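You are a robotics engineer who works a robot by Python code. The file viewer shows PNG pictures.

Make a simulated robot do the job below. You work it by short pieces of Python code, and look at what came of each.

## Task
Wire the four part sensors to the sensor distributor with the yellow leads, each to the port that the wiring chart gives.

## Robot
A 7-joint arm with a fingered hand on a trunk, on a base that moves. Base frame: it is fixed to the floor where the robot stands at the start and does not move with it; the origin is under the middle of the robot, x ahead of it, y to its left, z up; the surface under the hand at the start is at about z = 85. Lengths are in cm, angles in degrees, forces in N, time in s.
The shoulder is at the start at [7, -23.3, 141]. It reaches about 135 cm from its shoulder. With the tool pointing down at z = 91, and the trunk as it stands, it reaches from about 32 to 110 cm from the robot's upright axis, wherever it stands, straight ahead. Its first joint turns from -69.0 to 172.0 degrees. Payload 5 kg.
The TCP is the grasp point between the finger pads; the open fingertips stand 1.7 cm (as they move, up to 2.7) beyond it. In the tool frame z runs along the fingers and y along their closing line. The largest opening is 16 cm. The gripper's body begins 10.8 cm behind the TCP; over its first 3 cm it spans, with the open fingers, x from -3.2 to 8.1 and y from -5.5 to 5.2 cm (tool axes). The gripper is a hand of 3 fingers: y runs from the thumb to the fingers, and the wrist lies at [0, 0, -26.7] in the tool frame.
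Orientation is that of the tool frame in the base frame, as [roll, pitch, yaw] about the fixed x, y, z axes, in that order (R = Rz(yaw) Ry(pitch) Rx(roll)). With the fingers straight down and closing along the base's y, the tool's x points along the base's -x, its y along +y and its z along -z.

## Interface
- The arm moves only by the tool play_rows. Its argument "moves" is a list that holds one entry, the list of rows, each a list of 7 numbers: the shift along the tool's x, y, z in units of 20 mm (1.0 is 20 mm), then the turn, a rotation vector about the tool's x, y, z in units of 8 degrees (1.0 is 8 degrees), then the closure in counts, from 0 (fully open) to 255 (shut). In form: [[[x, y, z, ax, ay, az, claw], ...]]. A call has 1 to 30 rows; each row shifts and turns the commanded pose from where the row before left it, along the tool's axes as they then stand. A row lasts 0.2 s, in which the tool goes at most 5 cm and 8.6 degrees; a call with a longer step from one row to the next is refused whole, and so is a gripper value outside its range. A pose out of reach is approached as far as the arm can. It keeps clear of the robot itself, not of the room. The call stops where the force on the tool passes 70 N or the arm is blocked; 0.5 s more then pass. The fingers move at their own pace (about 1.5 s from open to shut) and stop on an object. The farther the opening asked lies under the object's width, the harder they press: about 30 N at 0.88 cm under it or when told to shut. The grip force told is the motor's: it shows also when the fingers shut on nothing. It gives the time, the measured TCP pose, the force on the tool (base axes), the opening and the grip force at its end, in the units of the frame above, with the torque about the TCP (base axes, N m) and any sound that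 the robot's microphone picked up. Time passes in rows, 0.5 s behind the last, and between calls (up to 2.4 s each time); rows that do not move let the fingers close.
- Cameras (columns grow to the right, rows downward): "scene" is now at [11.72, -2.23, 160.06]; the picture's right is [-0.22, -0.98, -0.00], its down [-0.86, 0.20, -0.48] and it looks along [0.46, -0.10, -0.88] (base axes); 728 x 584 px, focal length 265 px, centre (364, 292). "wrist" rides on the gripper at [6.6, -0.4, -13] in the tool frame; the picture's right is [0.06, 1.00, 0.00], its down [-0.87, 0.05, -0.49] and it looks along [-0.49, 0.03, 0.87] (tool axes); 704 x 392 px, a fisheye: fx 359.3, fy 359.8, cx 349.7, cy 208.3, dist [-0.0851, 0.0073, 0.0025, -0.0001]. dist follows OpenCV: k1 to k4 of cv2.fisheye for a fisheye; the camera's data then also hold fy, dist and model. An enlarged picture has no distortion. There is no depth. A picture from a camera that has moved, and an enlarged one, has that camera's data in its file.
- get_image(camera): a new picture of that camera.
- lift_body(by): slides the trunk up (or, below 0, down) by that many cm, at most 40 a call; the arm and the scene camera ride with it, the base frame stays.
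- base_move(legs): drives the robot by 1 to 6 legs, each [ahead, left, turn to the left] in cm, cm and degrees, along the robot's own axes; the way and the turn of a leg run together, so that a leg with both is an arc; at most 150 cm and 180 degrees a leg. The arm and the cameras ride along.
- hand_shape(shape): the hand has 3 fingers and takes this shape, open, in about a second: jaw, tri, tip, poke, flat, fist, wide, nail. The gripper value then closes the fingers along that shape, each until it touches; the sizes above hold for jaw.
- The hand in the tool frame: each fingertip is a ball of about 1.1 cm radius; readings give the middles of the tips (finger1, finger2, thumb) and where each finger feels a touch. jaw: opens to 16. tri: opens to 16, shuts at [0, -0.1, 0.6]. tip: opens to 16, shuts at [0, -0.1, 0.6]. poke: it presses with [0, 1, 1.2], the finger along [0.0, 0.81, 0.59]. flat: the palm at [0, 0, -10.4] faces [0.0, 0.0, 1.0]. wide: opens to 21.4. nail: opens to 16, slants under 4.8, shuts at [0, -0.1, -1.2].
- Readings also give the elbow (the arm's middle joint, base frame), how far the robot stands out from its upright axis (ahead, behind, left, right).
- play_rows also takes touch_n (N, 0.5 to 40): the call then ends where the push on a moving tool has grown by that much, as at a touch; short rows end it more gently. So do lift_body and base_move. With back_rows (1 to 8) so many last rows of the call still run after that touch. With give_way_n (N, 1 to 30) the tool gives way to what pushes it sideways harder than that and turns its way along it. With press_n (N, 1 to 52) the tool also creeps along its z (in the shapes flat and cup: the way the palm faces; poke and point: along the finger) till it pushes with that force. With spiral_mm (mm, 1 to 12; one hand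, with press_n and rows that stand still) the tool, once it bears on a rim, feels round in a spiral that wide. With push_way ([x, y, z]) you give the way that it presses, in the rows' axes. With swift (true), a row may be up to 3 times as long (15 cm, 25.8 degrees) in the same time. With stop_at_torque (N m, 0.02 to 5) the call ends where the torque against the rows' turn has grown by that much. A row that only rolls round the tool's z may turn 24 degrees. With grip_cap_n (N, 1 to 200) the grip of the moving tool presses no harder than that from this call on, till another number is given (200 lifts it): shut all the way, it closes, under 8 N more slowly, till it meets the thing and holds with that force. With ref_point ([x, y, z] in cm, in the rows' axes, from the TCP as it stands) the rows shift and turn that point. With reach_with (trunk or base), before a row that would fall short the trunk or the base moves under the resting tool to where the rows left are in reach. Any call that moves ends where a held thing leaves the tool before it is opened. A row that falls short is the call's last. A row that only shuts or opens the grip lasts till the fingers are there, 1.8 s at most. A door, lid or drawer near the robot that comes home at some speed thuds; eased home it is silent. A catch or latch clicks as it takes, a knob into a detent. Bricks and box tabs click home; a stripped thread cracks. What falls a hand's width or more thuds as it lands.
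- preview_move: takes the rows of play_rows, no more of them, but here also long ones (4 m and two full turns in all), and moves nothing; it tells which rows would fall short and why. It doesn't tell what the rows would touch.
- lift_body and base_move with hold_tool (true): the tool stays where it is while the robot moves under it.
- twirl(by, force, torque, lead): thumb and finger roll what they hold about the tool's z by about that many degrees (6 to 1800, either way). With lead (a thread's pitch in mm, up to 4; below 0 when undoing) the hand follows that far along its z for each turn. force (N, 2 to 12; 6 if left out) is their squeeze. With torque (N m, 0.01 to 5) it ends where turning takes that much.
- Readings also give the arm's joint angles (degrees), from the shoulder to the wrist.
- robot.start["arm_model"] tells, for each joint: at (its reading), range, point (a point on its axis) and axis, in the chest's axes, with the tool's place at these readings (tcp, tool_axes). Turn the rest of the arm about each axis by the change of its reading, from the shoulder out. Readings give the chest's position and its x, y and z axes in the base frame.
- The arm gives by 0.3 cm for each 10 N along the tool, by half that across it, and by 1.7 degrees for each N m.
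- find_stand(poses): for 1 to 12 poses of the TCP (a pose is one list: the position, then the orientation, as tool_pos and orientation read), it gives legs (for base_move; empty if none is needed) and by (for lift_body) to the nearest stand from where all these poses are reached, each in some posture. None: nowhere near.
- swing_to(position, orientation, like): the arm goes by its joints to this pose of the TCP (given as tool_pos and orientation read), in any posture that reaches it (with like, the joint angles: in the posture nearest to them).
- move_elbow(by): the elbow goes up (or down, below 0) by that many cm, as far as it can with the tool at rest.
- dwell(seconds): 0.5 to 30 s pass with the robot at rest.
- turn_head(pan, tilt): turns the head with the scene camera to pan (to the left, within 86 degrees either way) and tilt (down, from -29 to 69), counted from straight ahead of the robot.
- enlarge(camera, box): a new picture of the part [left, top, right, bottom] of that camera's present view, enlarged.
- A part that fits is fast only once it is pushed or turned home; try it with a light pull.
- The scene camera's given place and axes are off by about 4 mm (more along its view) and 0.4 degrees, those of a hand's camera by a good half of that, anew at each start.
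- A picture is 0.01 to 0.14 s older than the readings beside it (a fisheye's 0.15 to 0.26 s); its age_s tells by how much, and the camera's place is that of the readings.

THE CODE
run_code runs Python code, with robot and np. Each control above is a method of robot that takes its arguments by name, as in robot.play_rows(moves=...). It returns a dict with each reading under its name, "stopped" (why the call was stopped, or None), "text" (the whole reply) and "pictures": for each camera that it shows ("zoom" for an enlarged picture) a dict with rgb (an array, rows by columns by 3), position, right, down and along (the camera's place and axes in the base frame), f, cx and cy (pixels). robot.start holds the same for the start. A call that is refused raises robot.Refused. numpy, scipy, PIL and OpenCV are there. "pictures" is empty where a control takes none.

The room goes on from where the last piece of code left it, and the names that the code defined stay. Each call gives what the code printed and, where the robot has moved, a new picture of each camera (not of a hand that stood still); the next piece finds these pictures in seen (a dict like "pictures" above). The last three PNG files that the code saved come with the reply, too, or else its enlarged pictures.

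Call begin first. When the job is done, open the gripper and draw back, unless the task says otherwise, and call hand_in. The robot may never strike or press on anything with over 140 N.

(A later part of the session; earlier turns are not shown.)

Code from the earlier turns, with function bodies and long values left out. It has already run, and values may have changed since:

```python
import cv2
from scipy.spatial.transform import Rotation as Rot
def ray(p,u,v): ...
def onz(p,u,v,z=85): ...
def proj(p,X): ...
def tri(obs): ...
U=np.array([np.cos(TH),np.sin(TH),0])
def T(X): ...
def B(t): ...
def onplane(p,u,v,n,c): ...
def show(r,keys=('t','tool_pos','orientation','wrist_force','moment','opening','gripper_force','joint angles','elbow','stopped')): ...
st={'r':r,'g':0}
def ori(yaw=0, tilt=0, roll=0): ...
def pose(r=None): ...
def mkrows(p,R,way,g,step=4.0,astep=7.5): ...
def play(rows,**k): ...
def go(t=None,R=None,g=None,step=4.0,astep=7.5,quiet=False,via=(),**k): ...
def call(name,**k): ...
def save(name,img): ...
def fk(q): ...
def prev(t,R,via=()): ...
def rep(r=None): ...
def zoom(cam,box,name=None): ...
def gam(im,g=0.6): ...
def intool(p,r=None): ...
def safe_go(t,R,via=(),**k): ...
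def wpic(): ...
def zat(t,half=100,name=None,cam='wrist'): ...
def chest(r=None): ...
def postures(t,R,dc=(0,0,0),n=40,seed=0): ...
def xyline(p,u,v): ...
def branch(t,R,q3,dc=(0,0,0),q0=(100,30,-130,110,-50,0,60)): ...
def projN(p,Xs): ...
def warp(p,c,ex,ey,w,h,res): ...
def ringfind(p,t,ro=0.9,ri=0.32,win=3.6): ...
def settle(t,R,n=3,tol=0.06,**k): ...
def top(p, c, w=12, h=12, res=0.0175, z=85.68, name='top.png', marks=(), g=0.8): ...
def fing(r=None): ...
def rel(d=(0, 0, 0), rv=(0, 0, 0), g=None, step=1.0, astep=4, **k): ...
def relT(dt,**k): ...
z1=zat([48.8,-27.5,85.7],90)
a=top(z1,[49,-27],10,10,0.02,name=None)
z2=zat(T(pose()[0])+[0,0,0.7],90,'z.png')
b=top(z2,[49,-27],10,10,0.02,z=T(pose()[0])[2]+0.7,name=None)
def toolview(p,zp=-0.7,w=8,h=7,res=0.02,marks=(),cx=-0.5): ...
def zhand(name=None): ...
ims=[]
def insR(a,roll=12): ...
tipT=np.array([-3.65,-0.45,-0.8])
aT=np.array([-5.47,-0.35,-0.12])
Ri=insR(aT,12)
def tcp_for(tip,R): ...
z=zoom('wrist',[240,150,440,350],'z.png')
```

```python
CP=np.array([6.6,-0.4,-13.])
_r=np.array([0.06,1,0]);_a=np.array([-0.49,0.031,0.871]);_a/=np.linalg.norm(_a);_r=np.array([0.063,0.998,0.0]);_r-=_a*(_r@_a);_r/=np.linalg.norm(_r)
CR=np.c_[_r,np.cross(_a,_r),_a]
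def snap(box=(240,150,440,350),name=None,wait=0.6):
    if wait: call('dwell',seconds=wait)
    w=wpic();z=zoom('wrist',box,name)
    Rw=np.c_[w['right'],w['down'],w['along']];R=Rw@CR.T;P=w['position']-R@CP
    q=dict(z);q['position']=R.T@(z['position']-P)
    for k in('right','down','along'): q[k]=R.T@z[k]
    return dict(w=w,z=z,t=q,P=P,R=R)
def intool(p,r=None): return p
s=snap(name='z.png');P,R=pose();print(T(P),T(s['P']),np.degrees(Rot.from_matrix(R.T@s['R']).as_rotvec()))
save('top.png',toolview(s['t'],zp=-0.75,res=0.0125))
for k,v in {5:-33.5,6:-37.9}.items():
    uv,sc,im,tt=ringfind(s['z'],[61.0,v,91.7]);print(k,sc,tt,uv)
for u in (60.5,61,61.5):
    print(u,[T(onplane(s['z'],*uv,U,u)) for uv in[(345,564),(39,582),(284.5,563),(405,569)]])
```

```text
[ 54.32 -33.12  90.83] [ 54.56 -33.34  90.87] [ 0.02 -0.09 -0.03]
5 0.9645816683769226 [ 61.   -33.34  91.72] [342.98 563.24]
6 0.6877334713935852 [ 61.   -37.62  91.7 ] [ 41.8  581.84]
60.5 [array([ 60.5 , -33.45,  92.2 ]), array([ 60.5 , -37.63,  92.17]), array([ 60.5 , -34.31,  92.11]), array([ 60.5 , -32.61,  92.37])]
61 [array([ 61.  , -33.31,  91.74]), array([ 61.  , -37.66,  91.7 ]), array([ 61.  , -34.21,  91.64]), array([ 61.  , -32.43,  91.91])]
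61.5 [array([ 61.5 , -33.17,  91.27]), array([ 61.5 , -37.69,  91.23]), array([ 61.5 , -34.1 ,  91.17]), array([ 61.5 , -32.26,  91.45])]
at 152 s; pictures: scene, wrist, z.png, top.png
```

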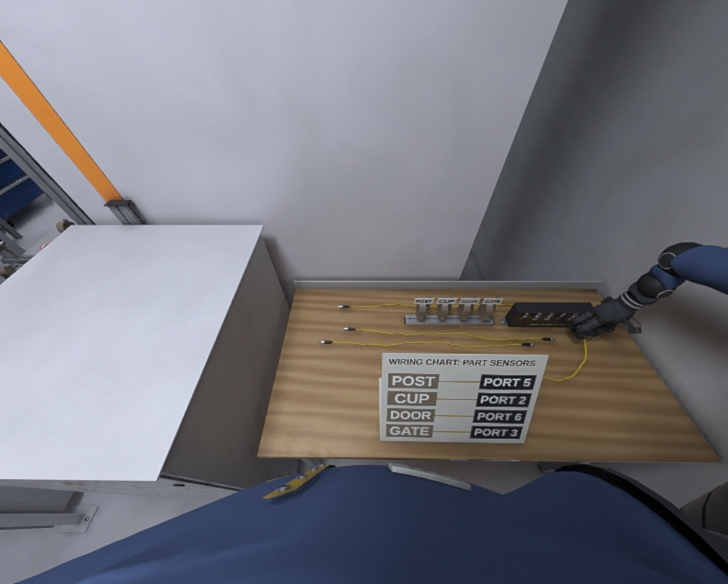

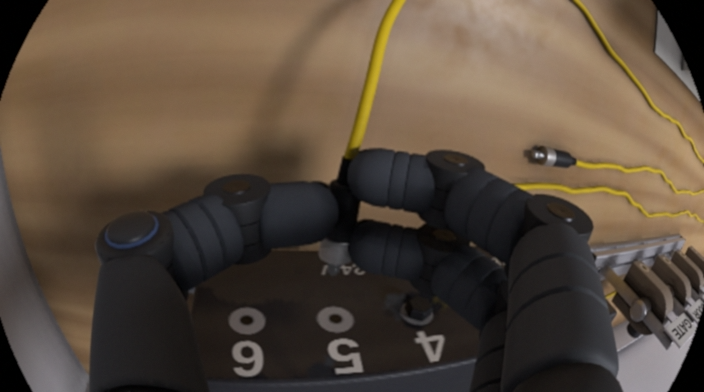

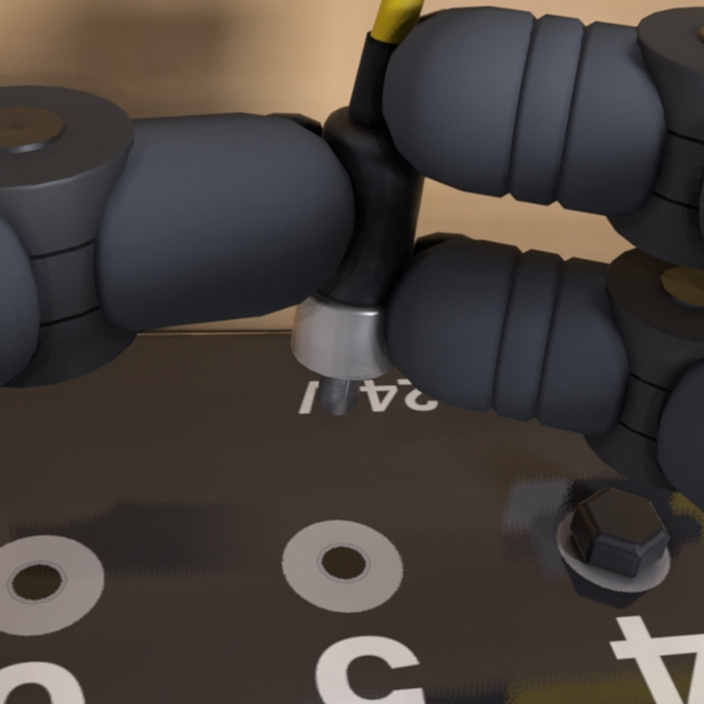

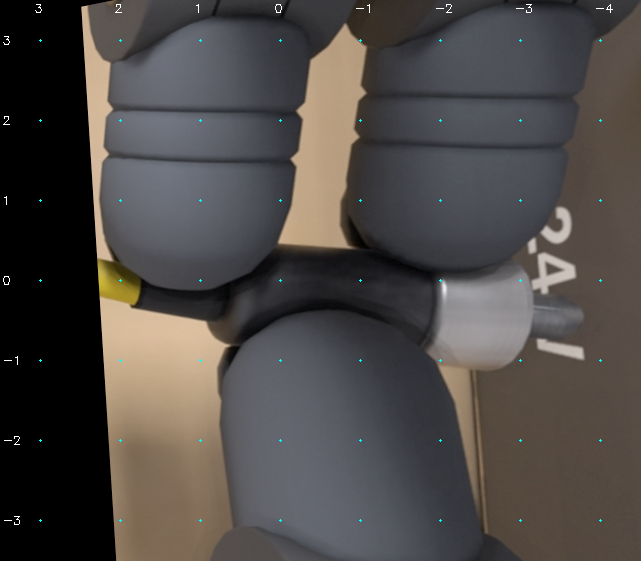

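```python
tipT=np.array([-3.68,-0.46,-0.8])
def holeerr(s,guess,ro=0.9,ri=0.3,win=3.6):
    uv,sc,im,tt=ringfind(s['z'],guess,ro,ri,win)
    tip=T(s['P']+s['R']@tipT);print('hole',tt,'score',round(sc,2),'tip',tip,'err',tt-tip);return tt-tip,sc
e,sc=holeerr(s,[61.0,-33.4,91.7])
relT(e-[1.2,0,0],step=0.5);rep()
s=snap(name='z.png');e,sc=holeerr(s,[61.0,-33.4,91.7])
```

```text
hole [ 61.   -33.34  91.72] score 0.96 tip [ 58.28 -33.69  91.53] err [2.72 0.35 0.19]
t 153.6 T [ 55.79 -32.86  91.1 ] yaw,roll,tilt [ 3.89 11.9  -0.51] F [ 0.64 -0.49  0.7 ] M [-0.02  0.01  0.02] open 0.19 gf 20.0 q [74.5, 72.6, -102.7, 72.2, -63.3, 15.2, -3.0] elb [ 19. -33. 147.]  
hole [ 61.   -33.18  91.74] score 0.96 tip [ 59.56 -33.25  91.75] err [ 1.44  0.07 -0.01]
at 154 s; pictures: scene, wrist, z.png
```

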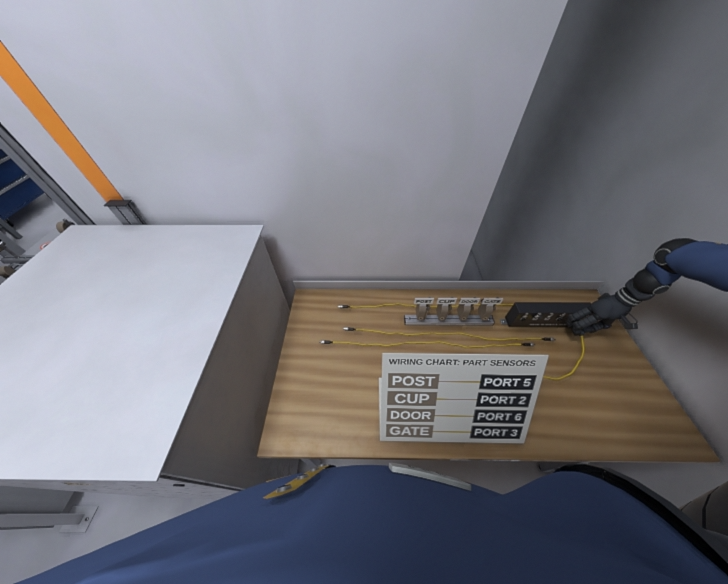

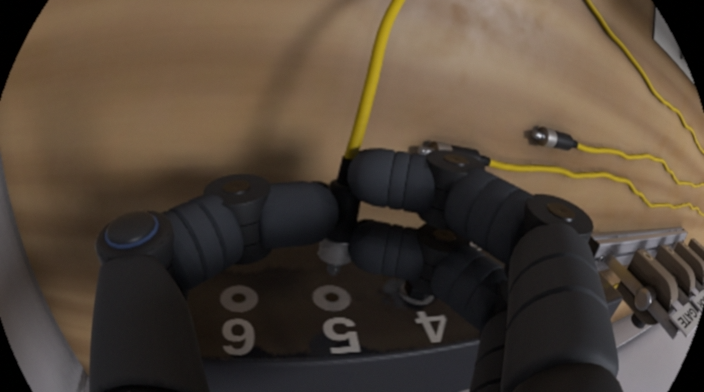

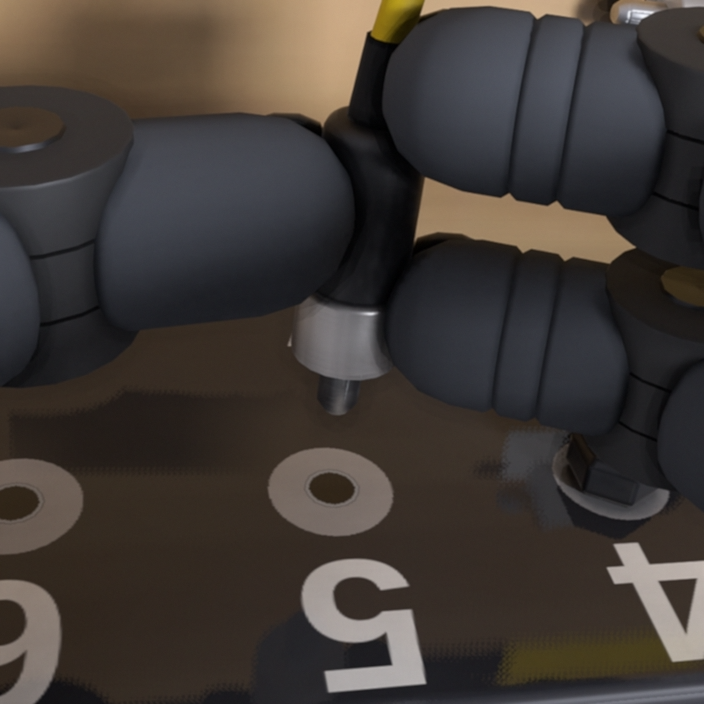

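```python
relT([0.6,0.05,0],step=0.3);rep()
r=relT([1.6,0,0],step=0.1,touch_n=2.5);rep();fing()
s=snap(name='z.png');e,sc=holeerr(s,[61.0,-33.3,91.7]);print(st['r']['text'])
```

```text
t 155.1 T [ 56.2  -32.78  91.13] yaw,roll,tilt [ 3.87 11.9  -0.61] F [ 0.84 -0.2  -0.2 ] M [-0.01 -0.03 -0.01] open 0.19 gf 20.7 q [74.6, 72.2, -102.6, 71.7, -63.6, 15.3, -3.0] elb [ 19. -32. 147.]  
t 158.8 T [ 57.75 -32.94  91.05] yaw,roll,tilt [ 3.89 11.9  -0.51] F [-1.89 -0.67 -0.4 ] M [-0.03  0.01 -0.02] open 0.18 gf 19.9 q [74.6, 70.6, -102.3, 69.4, -64.1, 15.8, -3.7] elb [ 20. -32. 147.] STOP stopped in row 16: the force on the tool changed by as much as was asked; the commanded pose now lies on the row's line, as far along as the tool got
   open 0.18 gf 19.9 tips [[1.49, 1.01, -1.21], [-1.45, 1.01, -1.15], [0.05, -1.49, -1.28]] touch ['touch: [[1.63, 0.23, -0.48], [-1.51, 0.32, -0.89], [-0.17, -0.71, -0.83]]'] F [-1.89 -0.67 -0.4 ]
hole [ 61.   -33.54  90.94] score 0.28 tip [ 61.53 -33.38  91.74] err [-0.53 -0.16 -0.8 ]
t: 159.4
tool_pos: [40.84, -52.45, 91.05]
orientation: [168.1, -0.5, 161.6]
wrist_force: [-2.1, -0.2, 0.2]
mean force: [-1.3, 0.45, 0.11]
moment: [0.0, 0.02, -0.02]
opening: 0.2
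gripper_force: 20.1
shape: nail
fingertips: [[1.49, 1.01, -1.21], [-1.45, 1.01, -1.15], [0.05, -1.49, -1.28]]
touch: [[1.56, 0.17, -0.54], [-1.53, 0.4, -0.82], [-0.18, -0.72, -0.82]]
joint angles: [74.6, 70.6, -102.3, 69.3, -64.1, 15.8, -3.7]
elbow: [6.79, -37.45, 146.13]
trunk travel left (down, up): [-92.0, 2.0]
robot x, y, heading: [8.82, 43.14, -22.6]
stands out: [71.4, 28.0, 28.0, 86.5]
chest position: [9.03, 41.7, 152.95]
chest axes: [[0.9255, -0.3786, -0.0033], [0.3787, 0.9255, 0.0067], [0.0005, -0.0075, 1.0]]
head pan, tilt: [0.0, 50.0]
stops so far: 1
at 159 s; pictures: scene, wrist, z.png
```

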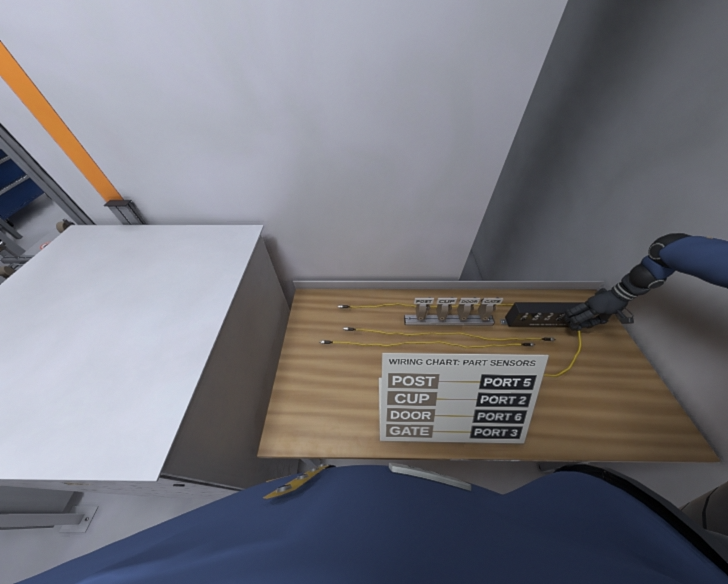

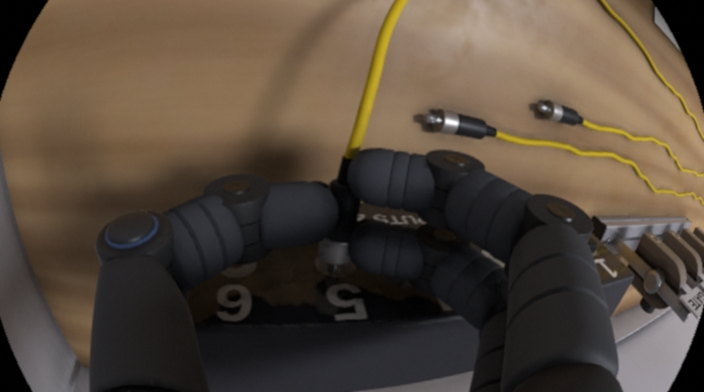

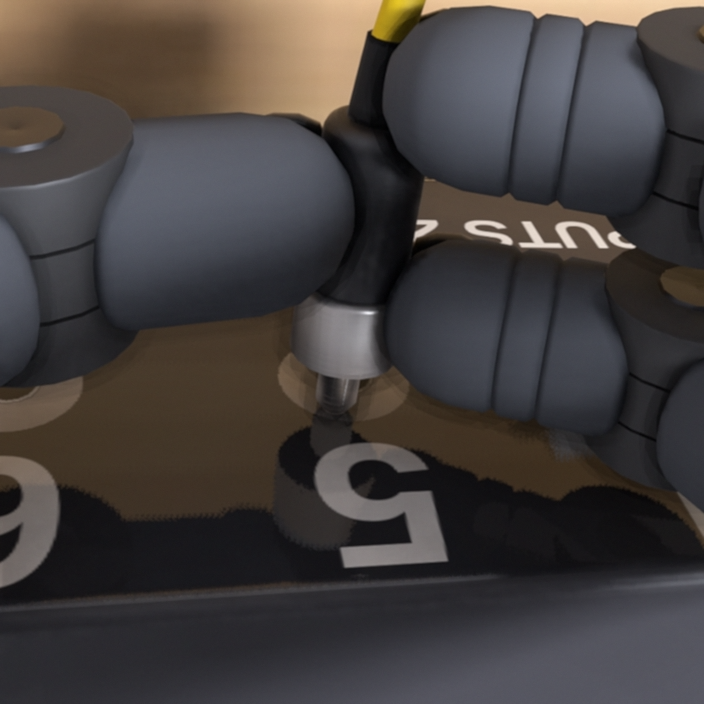

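```python
tip=T(s['P']+s['R']@tipT);h=T(onplane(s['z'],343.5,376,U,tip[0]));print(tip,h,h-tip,proj(s['t'],tipT))
print(np.linalg.norm(onplane(s['z'],279,372,U,tip[0])-onplane(s['z'],408,380,U,tip[0])))
e=h-tip
relT([-0.5,0,0],step=0.3);relT([0,e[1],e[2]],step=0.3);rep()
s=snap(name='z0.png')
r=relT([1.6,0,0],step=0.1,touch_n=3);rep();fing()
s=snap(name='z.png');print(T(s['P']+s['R']@tipT))
```

```text
[ 61.53 -33.38  91.74] [ 61.53 -33.15  90.96] [ 0.    0.23 -0.78] [337.26 411.71]
1.8715240704865537
t 161.2 T [ 57.09 -32.75  90.58] yaw,roll,tilt [ 3.87 11.9  -0.61] F [ 0.58 -0.09 -0.7 ] M [0.04 0.02 0.  ] open 0.2 gf 20.1 q [73.9, 70.9, -102.2, 69.8, -63.4, 15.6, -3.4] elb [ 20. -32. 146.]  
t 163.9 T [ 57.67 -32.59  90.24] yaw,roll,tilt [ 3.89 11.9  -0.51] F [-0.76  0.01  0.8 ] M [-0.01 -0.04  0.  ] open 0.12 gf 20.0 q [73.7, 70.3, -102.0, 69.1, -63.4, 15.7, -3.5] elb [ 20. -32. 146.] STOP stopped in row 8: the force on the tool changed by as much as was asked; the commanded pose now lies on the row's line, as far along as the tool got
   open 0.12 gf 20.0 tips [[1.47, 1.06, -1.09], [-1.45, 1.01, -1.15], [0.05, -1.49, -1.28]] touch ['touch: [[1.61, 0.23, -0.37], [-1.57, 0.38, -0.82], [-0.1, -0.66, -0.72]]'] F [-0.76  0.01  0.8 ]
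[ 61.53 -33.08  90.95]
at 164 s; pictures: scene, wrist, z0.png, z.png
```

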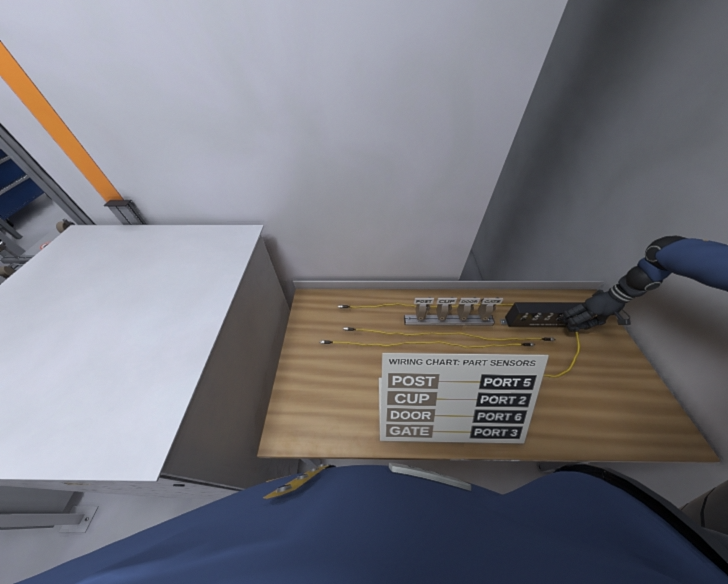

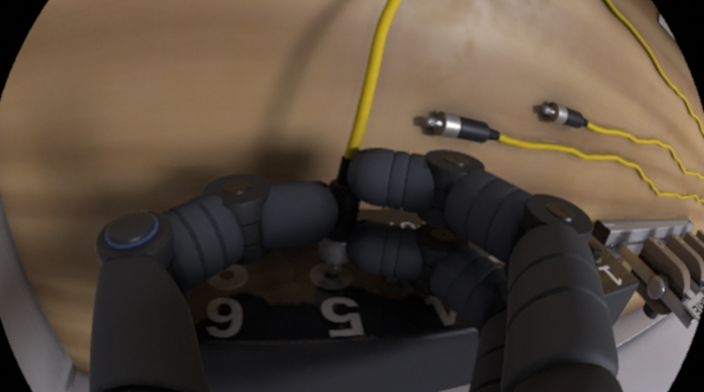

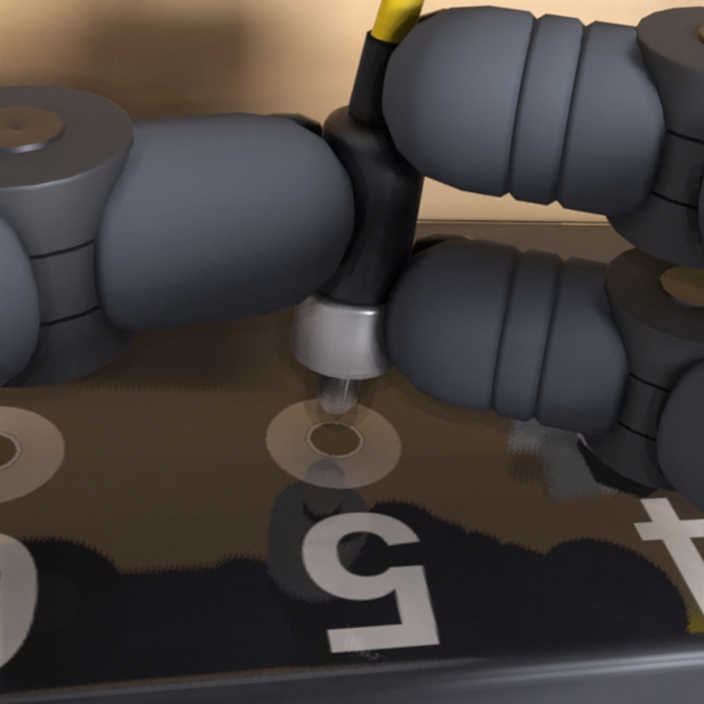

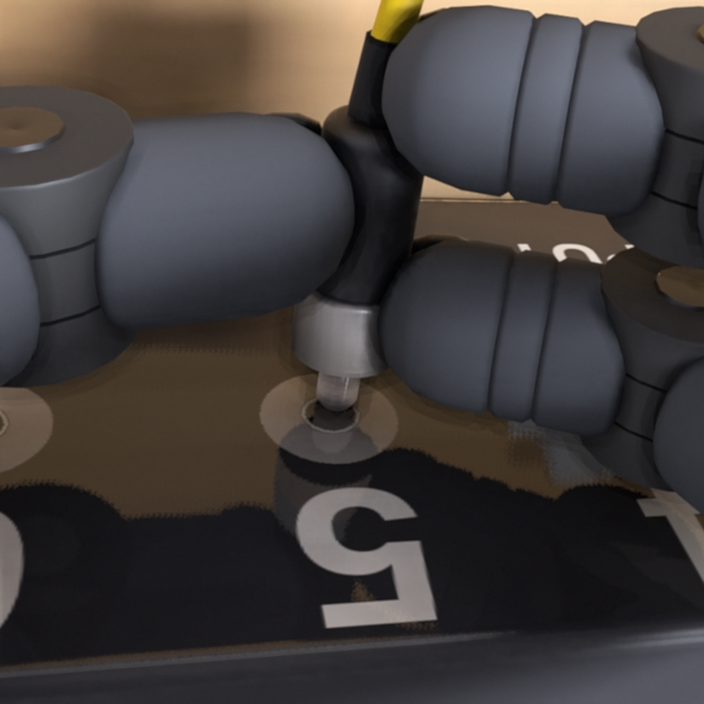

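```python
tip=T(s['P']+s['R']@tipT);h=T(onplane(s['z'],330,416,U,tip[0]));e=h-tip;print(e)
relT([-0.15,e[1],e[2]+0.03],step=0.3);rep()
r=relT([1.3,0,0],step=0.07,touch_n=6);rep();fing();print(r['text'])
s=snap(name='z.png');print(T(s['P']+s['R']@tipT))
```

```text
[ 0.   -0.12  0.09]
t 165.0 T [ 57.77 -32.69  90.41] yaw,roll,tilt [ 3.89 11.9  -0.51] F [-0.61 -0.36 -1.  ] M [-0.01 -0.02  0.01] open 0.11 gf 20.0 q [73.9, 70.5, -101.9, 69.4, -63.6, 15.7, -3.5] elb [ 20. -32. 146.]  
t 167.3 T [ 57.99 -32.66  90.45] yaw,roll,tilt [ 4.02 11.9  -0.41] F [-3.3   1.45  2.  ] M [ 0.02 -0.08  0.04] open 0.1 gf 20.2 q [73.8, 70.1, -101.9, 68.8, -63.7, 15.8, -3.7] elb [ 21. -32. 146.] STOP stopped in row 9: the force on the tool changed by as much as was asked; the commanded pose now lies on the row's line, as far along as the tool got
   open 0.1 gf 20.2 tips [[1.58, 0.92, -1.15], [-1.45, 1.01, -1.15], [0.05, -1.49, -1.28]] touch ['touch: [[1.59, 0.15, -0.3], [-1.48, 0.36, -0.76], [-0.15, -0.71, -0.56]]'] F [-3.3   1.45  2.  ]
t: 167.3
tool_pos: [41.17, -52.29, 90.45]
orientation: [168.1, -0.4, 161.7]
wrist_force: [-2.5, 2.6, 2.0]
moment: [-0.01, -0.08, 0.04]
opening: 0.1
gripper_force: 20.2
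shape: nail
fingertips: [[1.58, 0.92, -1.15], [-1.45, 1.01, -1.15], [0.05, -1.49, -1.28]]
touch: [[1.59, 0.15, -0.3], [-1.48, 0.36, -0.76], [-0.15, -0.71, -0.56]]
joint angles: [73.8, 70.1, -101.9, 68.8, -63.7, 15.8, -3.7]
elbow: [7.16, -37.17, 145.82]
joints allow a turn about the tool's z of: [180.0, -180.0]
trunk travel left (down, up): [-92.0, 2.0]
robot x, y, heading: [8.82, 43.14, -22.5]
stands out: [71.6, 28.0, 28.0, 86.3]
chest position: [9.01, 41.74, 152.89]
chest axes: [[0.9256, -0.3785, -0.0032], [0.3785, 0.9256, 0.0064], [0.0005, -0.0072, 1.0]]
head pan, tilt: [0.0, 50.0]
stops so far: 1
stopped in row 9: the force on the tool changed by as much as was asked; the commanded pose now lies on the row's line, as far along as the tool got
[ 61.8  -33.02  91.05]
at 168 s; pictures: scene, wrist, z.png
```

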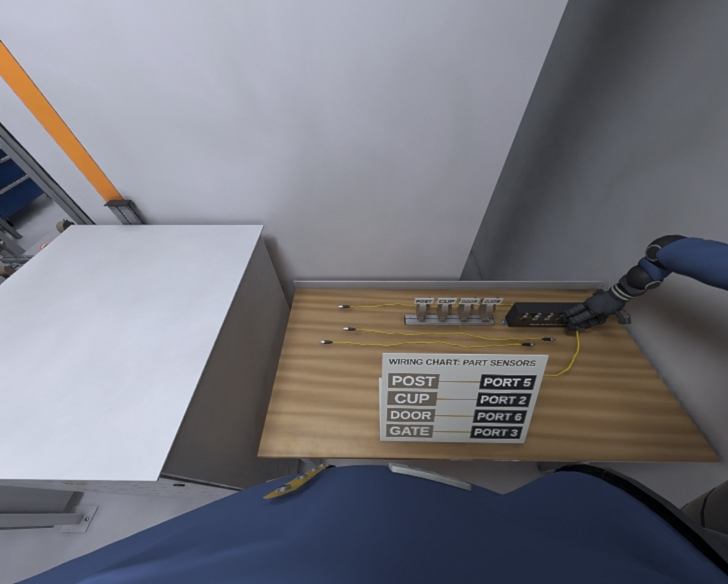

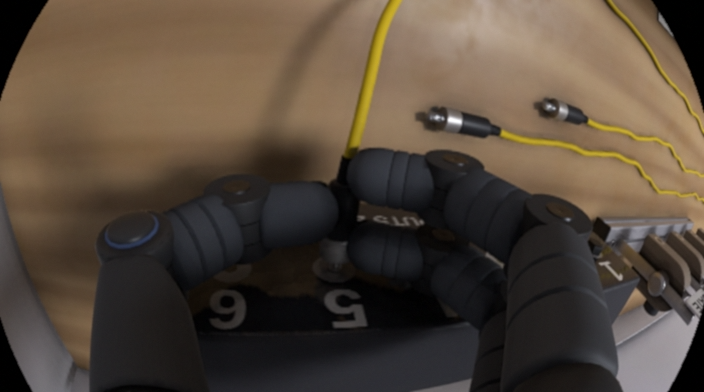

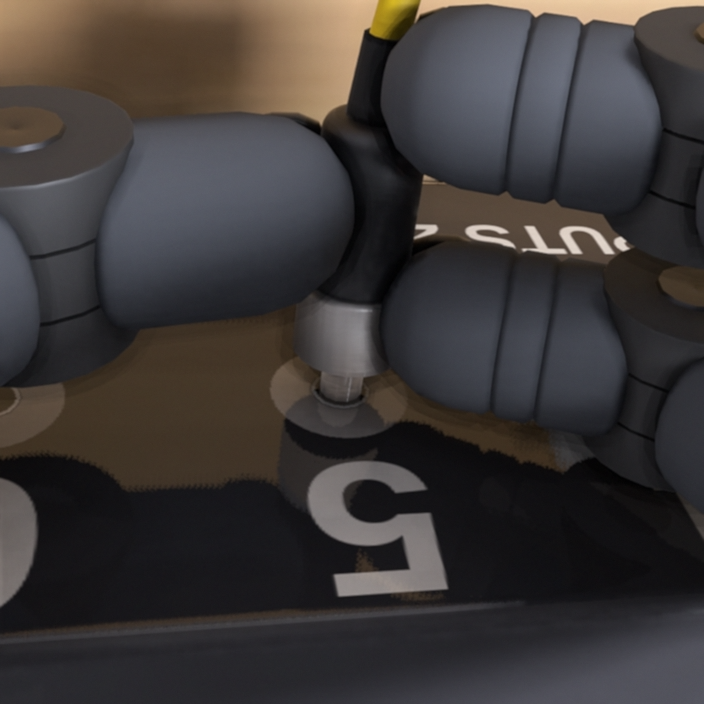

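```python
def meanF(r):
    for k in r:
        if 'mean' in k: return T(r[k])
    return T(r['wrist_force'])
def sounds(r): return [l for l in r['text'].split('\n') if any(w in l.lower() for w in('sound','click','heard','thud','snap'))]
def stepT(dt,still=3,**k):
    d=pose()[1].T@B(dt);g=st['g']
    return play([[*map(float,d/2),0,0,0,g]]+[[0,0,0,0,0,0,g]]*still,**k)
def push(n,du=0.12,fmax=12,gain=0.02):
    r=stepT([0,0,0]);F=meanF(r);tot=0
    for i in range(n):
        lat=np.clip(F[1:]*gain,-0.08,0.08)*(np.abs(F[1:])>0.7)
        r=stepT([du,*lat]);F=meanF(r);tot+=du
        print(round(tot,2),'T',T(r['tool_pos']),'F',F,'open',r['opening'],'touch',r.get('touch'),sounds(r),r['stopped'] or '')
        if -F[0]>fmax or r['stopped'] or sounds(r): break
    return r
r=push(6)
s=snap(name='z.png');print(T(s['P']+s['R']@tipT))
```

```text
0.12 T [ 58.   -32.63  90.46] F [-3.17  0.41  1.49] open 0.11 touch [[1.6, 0.23, -0.32], [-1.46, 0.43, -0.84], [-0.2, -0.72, -0.6]] [] 
0.24 T [ 57.96 -32.55  90.55] F [-5.07 -0.59  0.92] open 0.11 touch [[1.61, 0.18, -0.31], [-1.51, 0.47, -0.75], [-0.22, -0.7, -0.58]] [] 
0.36 T [ 58.05 -32.73  90.5 ] F [-7.1   0.99  1.42] open 0.11 touch [[1.56, 0.2, -0.29], [-1.48, 0.32, -0.8], [-0.26, -0.67, -0.6]] [] 
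0.48 T [ 58.08 -32.7   90.5 ] F [-8.65 -0.17  2.06] open 0.11 touch [[1.68, 0.28, -0.3], [-1.49, 0.37, -0.86], [-0.26, -0.67, -0.6]] [] 
0.6 T [ 58.2  -32.69  90.51] F [-10.19   1.05   1.01] open 0.1 touch [[1.48, 0.21, -0.28], [-1.54, 0.35, -0.86], [-0.19, -0.66, -0.65]] [] 
0.72 T [ 58.22 -32.63  90.58] F [-12.38  -0.31   1.1 ] open 0.1 touch [[1.65, 0.18, -0.31], [-1.53, 0.32, -0.86], [-0.22, -0.67, -0.63]] [] 
[ 62.08 -33.1   91.21]
at 175 s; pictures: scene, wrist, z.png
```

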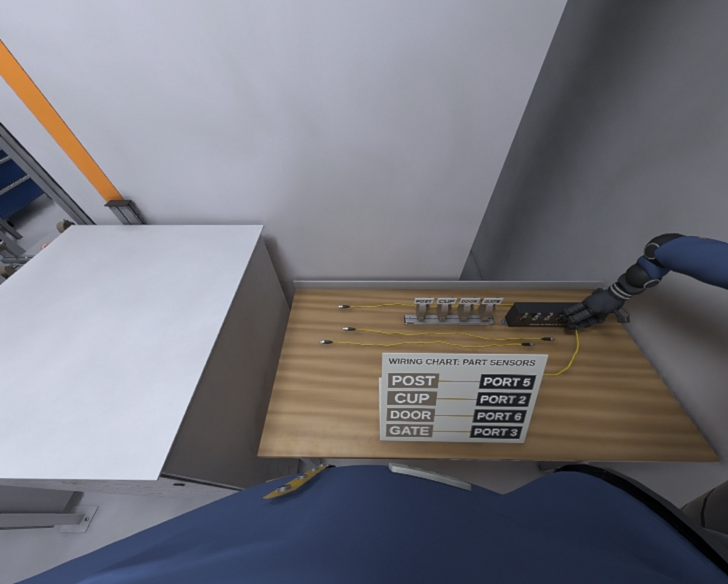

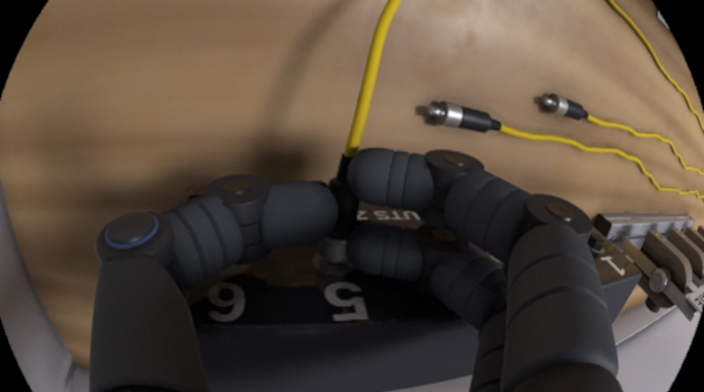

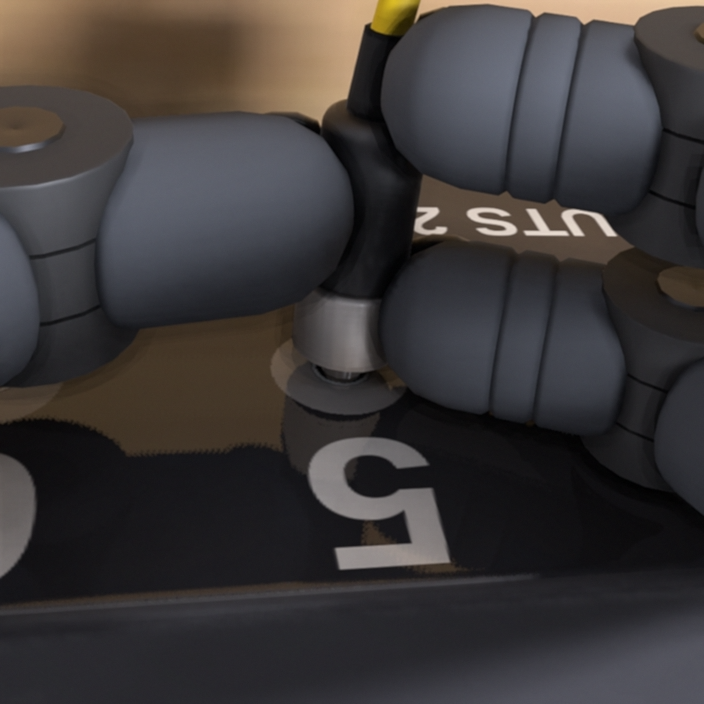

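```python
play([[0,0,0,0,0,0,255]]*2,grip_cap_n=24)
r=push(7,du=0.13,fmax=21)
s=snap(name='z.png');print(T(s['P']+s['R']@tipT))
```

```text
0.13 T [ 58.56 -32.66  90.55] F [-10.2    0.11   0.6 ] open 0.06 touch [[1.37, 0.22, -0.25], [-1.5, 0.41, -0.85], [-0.15, -0.76, -0.56]] [] 
0.26 T [ 58.6  -32.64  90.53] F [-10.84  -0.7    1.43] open 0.06 touch [[1.44, 0.23, -0.29], [-1.55, 0.43, -0.85], [-0.15, -0.77, -0.61]] ['heard: snap'] 
[ 62.26 -33.02  91.28]
at 179 s; pictures: scene, wrist, z.png
```

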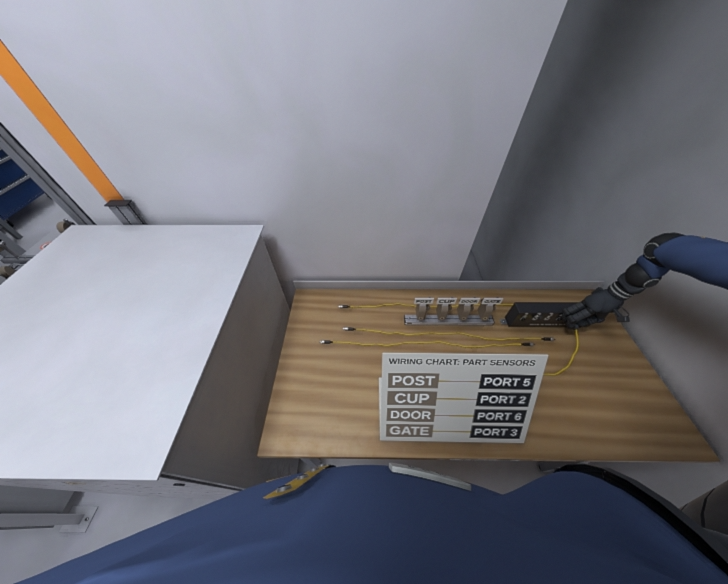

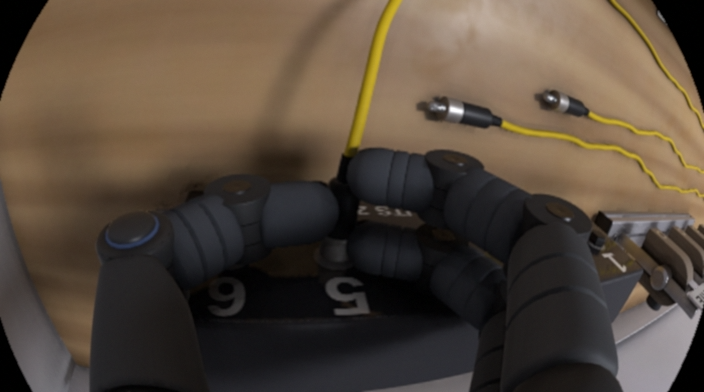

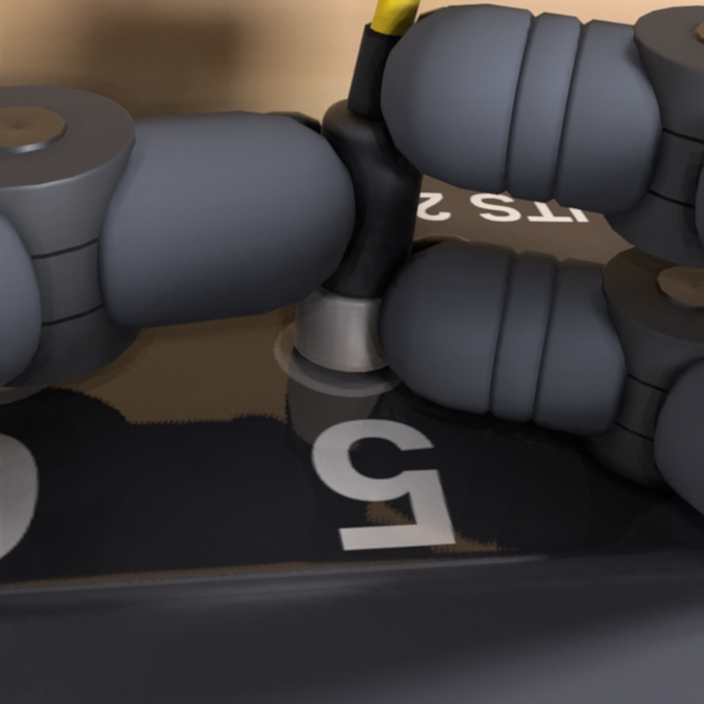

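```python
r=push(5,du=0.12,fmax=16.5)
s=snap(name='z.png');print(T(s['P']+s['R']@tipT))
def pulltest(f=3.5,n=16):
    r=stepT([0,0,0]);F=meanF(r)
    for i in range(n):
        r=stepT([-0.25 if F[0]<-6 else -0.1,0,0]);F=meanF(r);print('  pull',T(r['tool_pos']),F,sounds(r))
        if F[0]>f or sounds(r): break
    return F
F=pulltest()
s=snap(name='z1.png')
```

```text
0.12 T [ 58.52 -32.75  90.65] F [-11.53   0.44   0.31] open 0.05 touch [[1.42, 0.18, -0.4], [-1.64, 0.39, -0.87], [-0.2, -0.67, -0.63]] [] 
0.24 T [ 58.58 -32.77  90.65] F [-13.57   1.17   0.56] open 0.05 touch [[1.39, 0.2, -0.3], [-1.49, 0.51, -0.84], [-0.15, -0.7, -0.65]] [] 
0.36 T [ 58.67 -32.8   90.63] F [-15.2   -0.06   0.77] open 0.05 touch [[1.45, 0.23, -0.3], [-1.58, 0.51, -0.87], [-0.21, -0.71, -0.65]] [] 
0.48 T [ 58.67 -32.81  90.63] F [-19.89   0.37   1.34] open 0.05 touch [[1.37, 0.2, -0.27], [-1.69, 0.38, -0.91], [-0.23, -0.61, -0.52]] [] 
[ 62.54 -32.98  91.3 ]
  pull [ 58.67 -32.8   90.64] [-15.48  -0.67   1.49] []
  pull [ 58.66 -32.81  90.65] [-10.67   0.43   0.47] []
  pull [ 58.65 -32.76  90.65] [-2.81 -2.47  0.18] []
  pull [ 58.7  -32.69  90.64] [-1.05 -2.89 -1.5 ] []
  pull [ 58.7  -32.69  90.64] [ 1.02 -3.37 -0.5 ] []
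  pull [ 58.68 -32.66  90.69] [ 3.89 -3.29 -2.53] []
at 191 s; pictures: scene, wrist, z.png, z1.png
```

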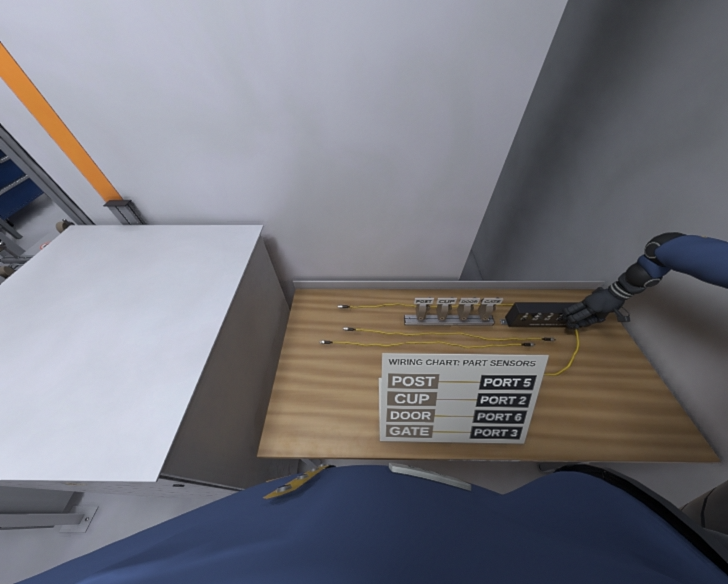

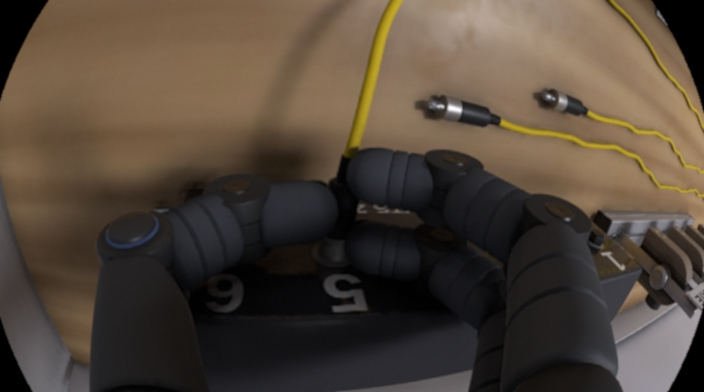

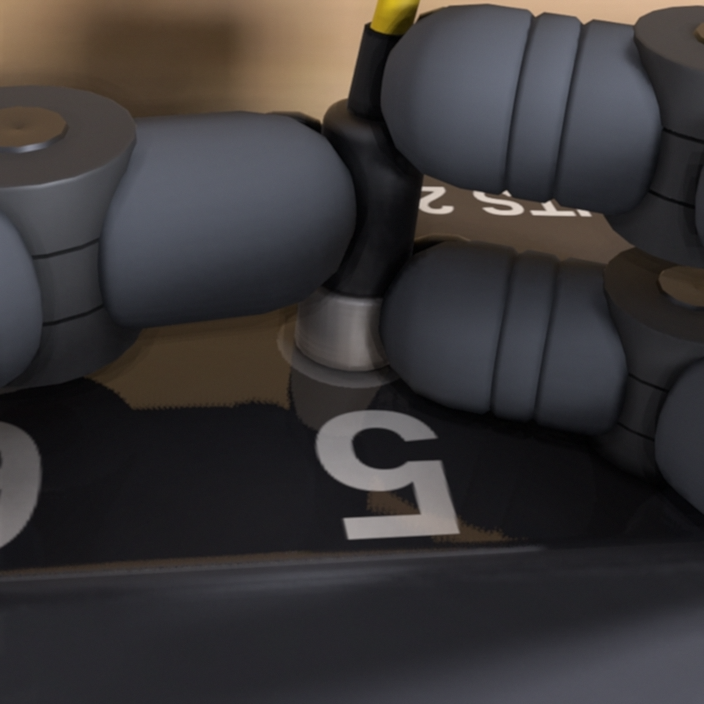

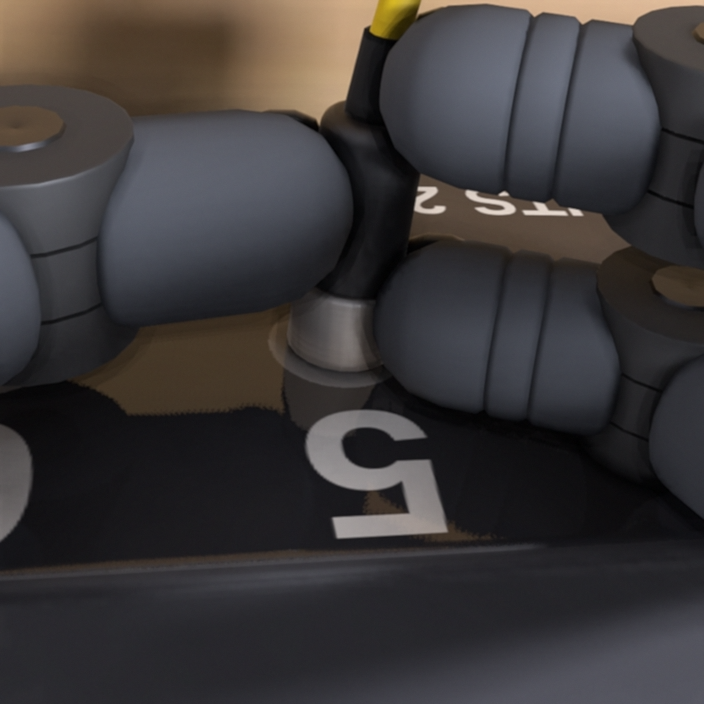

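```python
def release(g=218,up=6):
    r=stepT([0.15,0,0]);print(meanF(r))
    play([[0,0,0,0,0,0,g]]*3);fing()
    r=relT([-0.5,0,0],step=0.3);r=rel([0,0,-up],step=1.0,touch_n=6);rep()
    if r['stopped']: raise RuntimeError(r['text'])
release()
s=snap(name='z.png',box=(200,60,480,340))
safe_go([52,-24,105],ori(0,5),g=0)
call('dwell',seconds=0.5);w=wpic();top(w,[50,-20],50,32,0.05)
```

```text
[-0.16 -3.16 -0.9 ]
   open 2.45 gf 0.0 tips [[1.44, 2.16, -1.18], [-1.58, 2.31, -1.13], [0.08, -2.33, -1.29]] touch ['touch: [-, [-2.51, 2.26, -1.06], -]'] F [-0.77  0.55  0.2 ]
t 197.1 T [ 58.04 -33.79  96.69] yaw,roll,tilt [ 3.87 12.   -0.61] F [0.3 1.1 0.1] M [-0.03 -0.    0.01] open 2.32 gf 0.1 q [77.8, 72.4, -99.5, 70.5, -70.2, 14.8, -5.0] elb [ 19. -33. 148.]  
t 199.2 T [ 52.66 -23.83 104.83] yaw,roll,tilt [-0.12 -0.2   5.3 ] F [ 0.49  0.64 -0.3 ] M [-0.02 -0.02 -0.01] open 15.91 gf 0.1 q [80.4, 83.1, -94.0, 104.0, -72.3, -6.7, 20.2] elb [  9. -35. 151.]
at 200 s; pictures: scene, wrist, z.png, top.png
```

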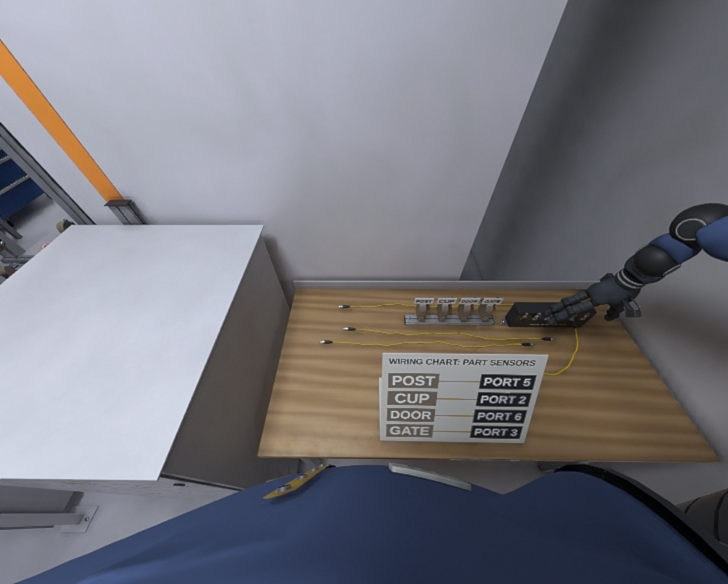

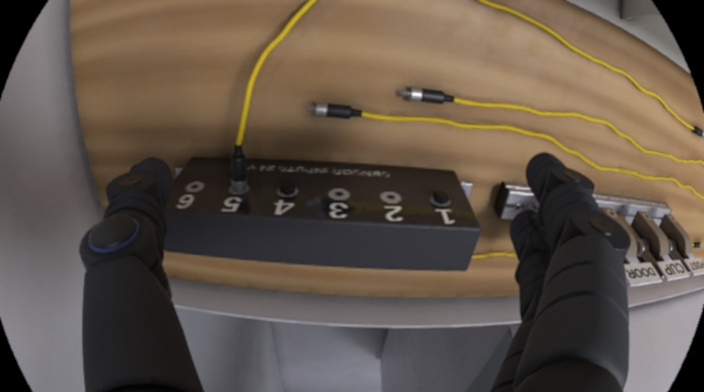

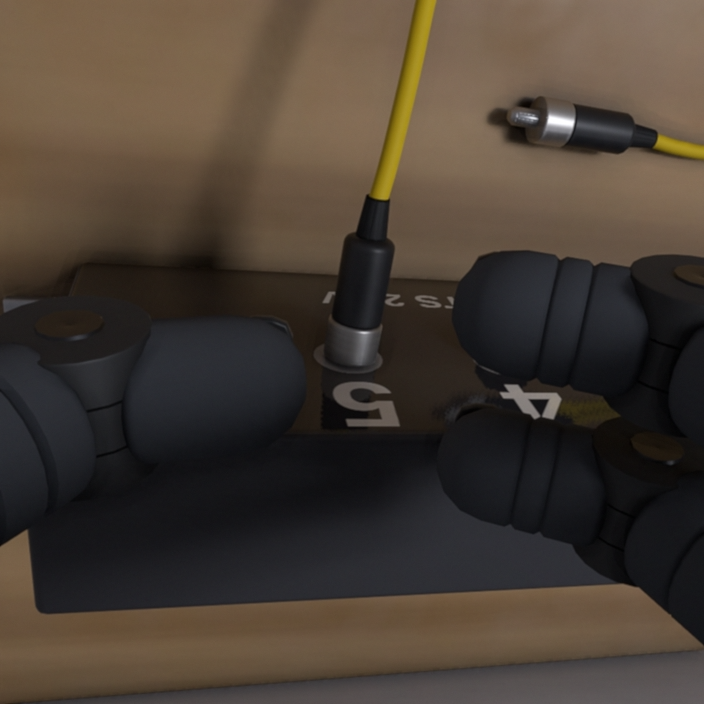

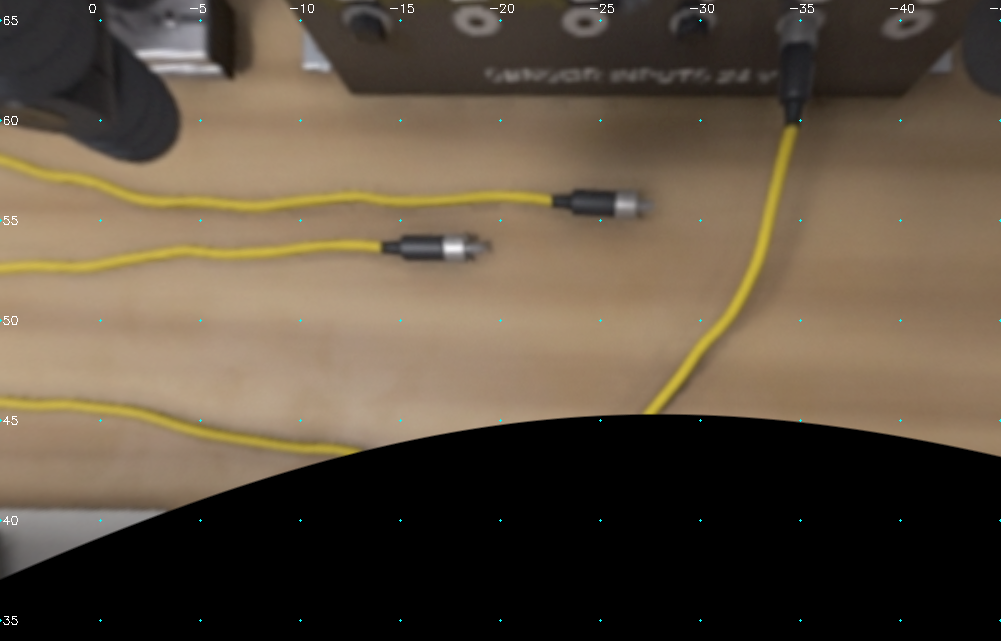

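```python
def rake(u0,u1,v,yaw=-90,z=86.45):
    R=ori(yaw,0,-7);off=T(R@np.array([0,9.05,0.58]))
    at=lambda u,zz:np.array([u,v,zz])-off
    safe_go(at(u0,100),R,g=0);safe_go(at(u0,90),R);call('dwell',seconds=0.5)
    r=go(at(u0,87.6),R,step=0.8);r=go(at(u0,z-0.6),R,step=0.2,touch_n=3);fing()
    print('tip z',T(pose()[0])+off)
    relT([0,0,0.25]);zoom('wrist',[340,60,640,360],'z0.png')
    r=relT([u1-u0,0,0],step=0.4,touch_n=8);rep()
    relT([0.4,0,0.5]);relT([0,0,6],step=2);rep()
rake(58.6,54.4,-25.35)
safe_go([53,-22,102],ori(-90,0))
call('dwell',seconds=0.5);w=wpic();top(w,[53,-22],24,16,0.03)
```

```text
t 202.7 T [ 49.2  -25.7  101.79] yaw,roll,tilt [-90.16  -7.3   -0.3 ] F [ 0.1 -0.5 -0.3] M [-0.01 -0.02  0.02] open 15.94 gf 0.1 q [78.3, 78.6, -94.4, 96.1, -81.1, -1.8, 107.7] elb [ 14. -35. 150.]  
t 203.8 T [ 49.52 -25.51  91.6 ] yaw,roll,tilt [-89.51  -7.2    0.1 ] F [0.52 0.32 0.  ] M [ 0.01 -0.01  0.04] open 15.94 gf 0.1 q [71.4, 74.7, -98.0, 91.0, -70.9, -3.8, 105.7] elb [ 16. -33. 147.]  
t 205.4 T [ 49.72 -25.28  89.07] yaw,roll,tilt [-90.01  -7.1    0.1 ] F [-0.59 -0.67 -0.6 ] M [0.02 0.01 0.  ] open 15.94 gf 0.1 q [69.4, 73.4, -98.2, 89.2, -68.6, -3.9, 105.6] elb [ 17. -33. 146.]  
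t 207.3 T [ 49.87 -25.16  87.78] yaw,roll,tilt [-90.   -6.7  -0. ] F [0.37 0.15 1.1 ] M [-0.02  0.03 -0.02] open 15.94 gf 0.1 q [71.0, 73.0, -101.6, 88.9, -66.4, -3.5, 105.8] elb [ 18. -33. 146.]  
   open 15.94 gf 0.1 tips [[1.48, 9.05, 0.68], [-1.51, 9.05, 0.62], [-0.01, -9.16, 0.51]] touch [] F [0.37 0.15 1.1 ]
tip z [ 58.78 -25.16  86.1 ]
t 210.4 T [ 45.66 -25.07  87.98] yaw,roll,tilt [-90.   -6.4  -0. ] F [-0.62  0.72  0.4 ] M [0.01 0.01 0.01] open 15.94 gf 0.1 q [69.5, 76.7, -101.1, 93.9, -65.5, -5.2, 106.8] elb [ 14. -34. 147.]  
t 212.0 T [ 46.14 -25.06  94.51] yaw,roll,tilt [-90.1  -6.4  -0. ] F [ 1.21 -0.04 -0.4 ] M [-0.01  0.02  0.02] open 15.94 gf 0.0 q [73.0, 79.3, -97.4, 97.5, -72.6, -4.5, 107.9] elb [ 12. -34. 148.]  
t 213.0 T [ 53.03 -22.08 102.  ] yaw,roll,tilt [-90.   -0.4  -0.2] F [ 0.57 -0.85  0.  ] M [ 0.01 -0.02  0.02] open 15.94 gf 0.0 q [78.4, 78.2, -93.9, 100.2, -75.6, -5.1, 111.6] elb [ 14. -34. 150.]
at 213 s; pictures: scene, wrist, z0.png, top.png
```

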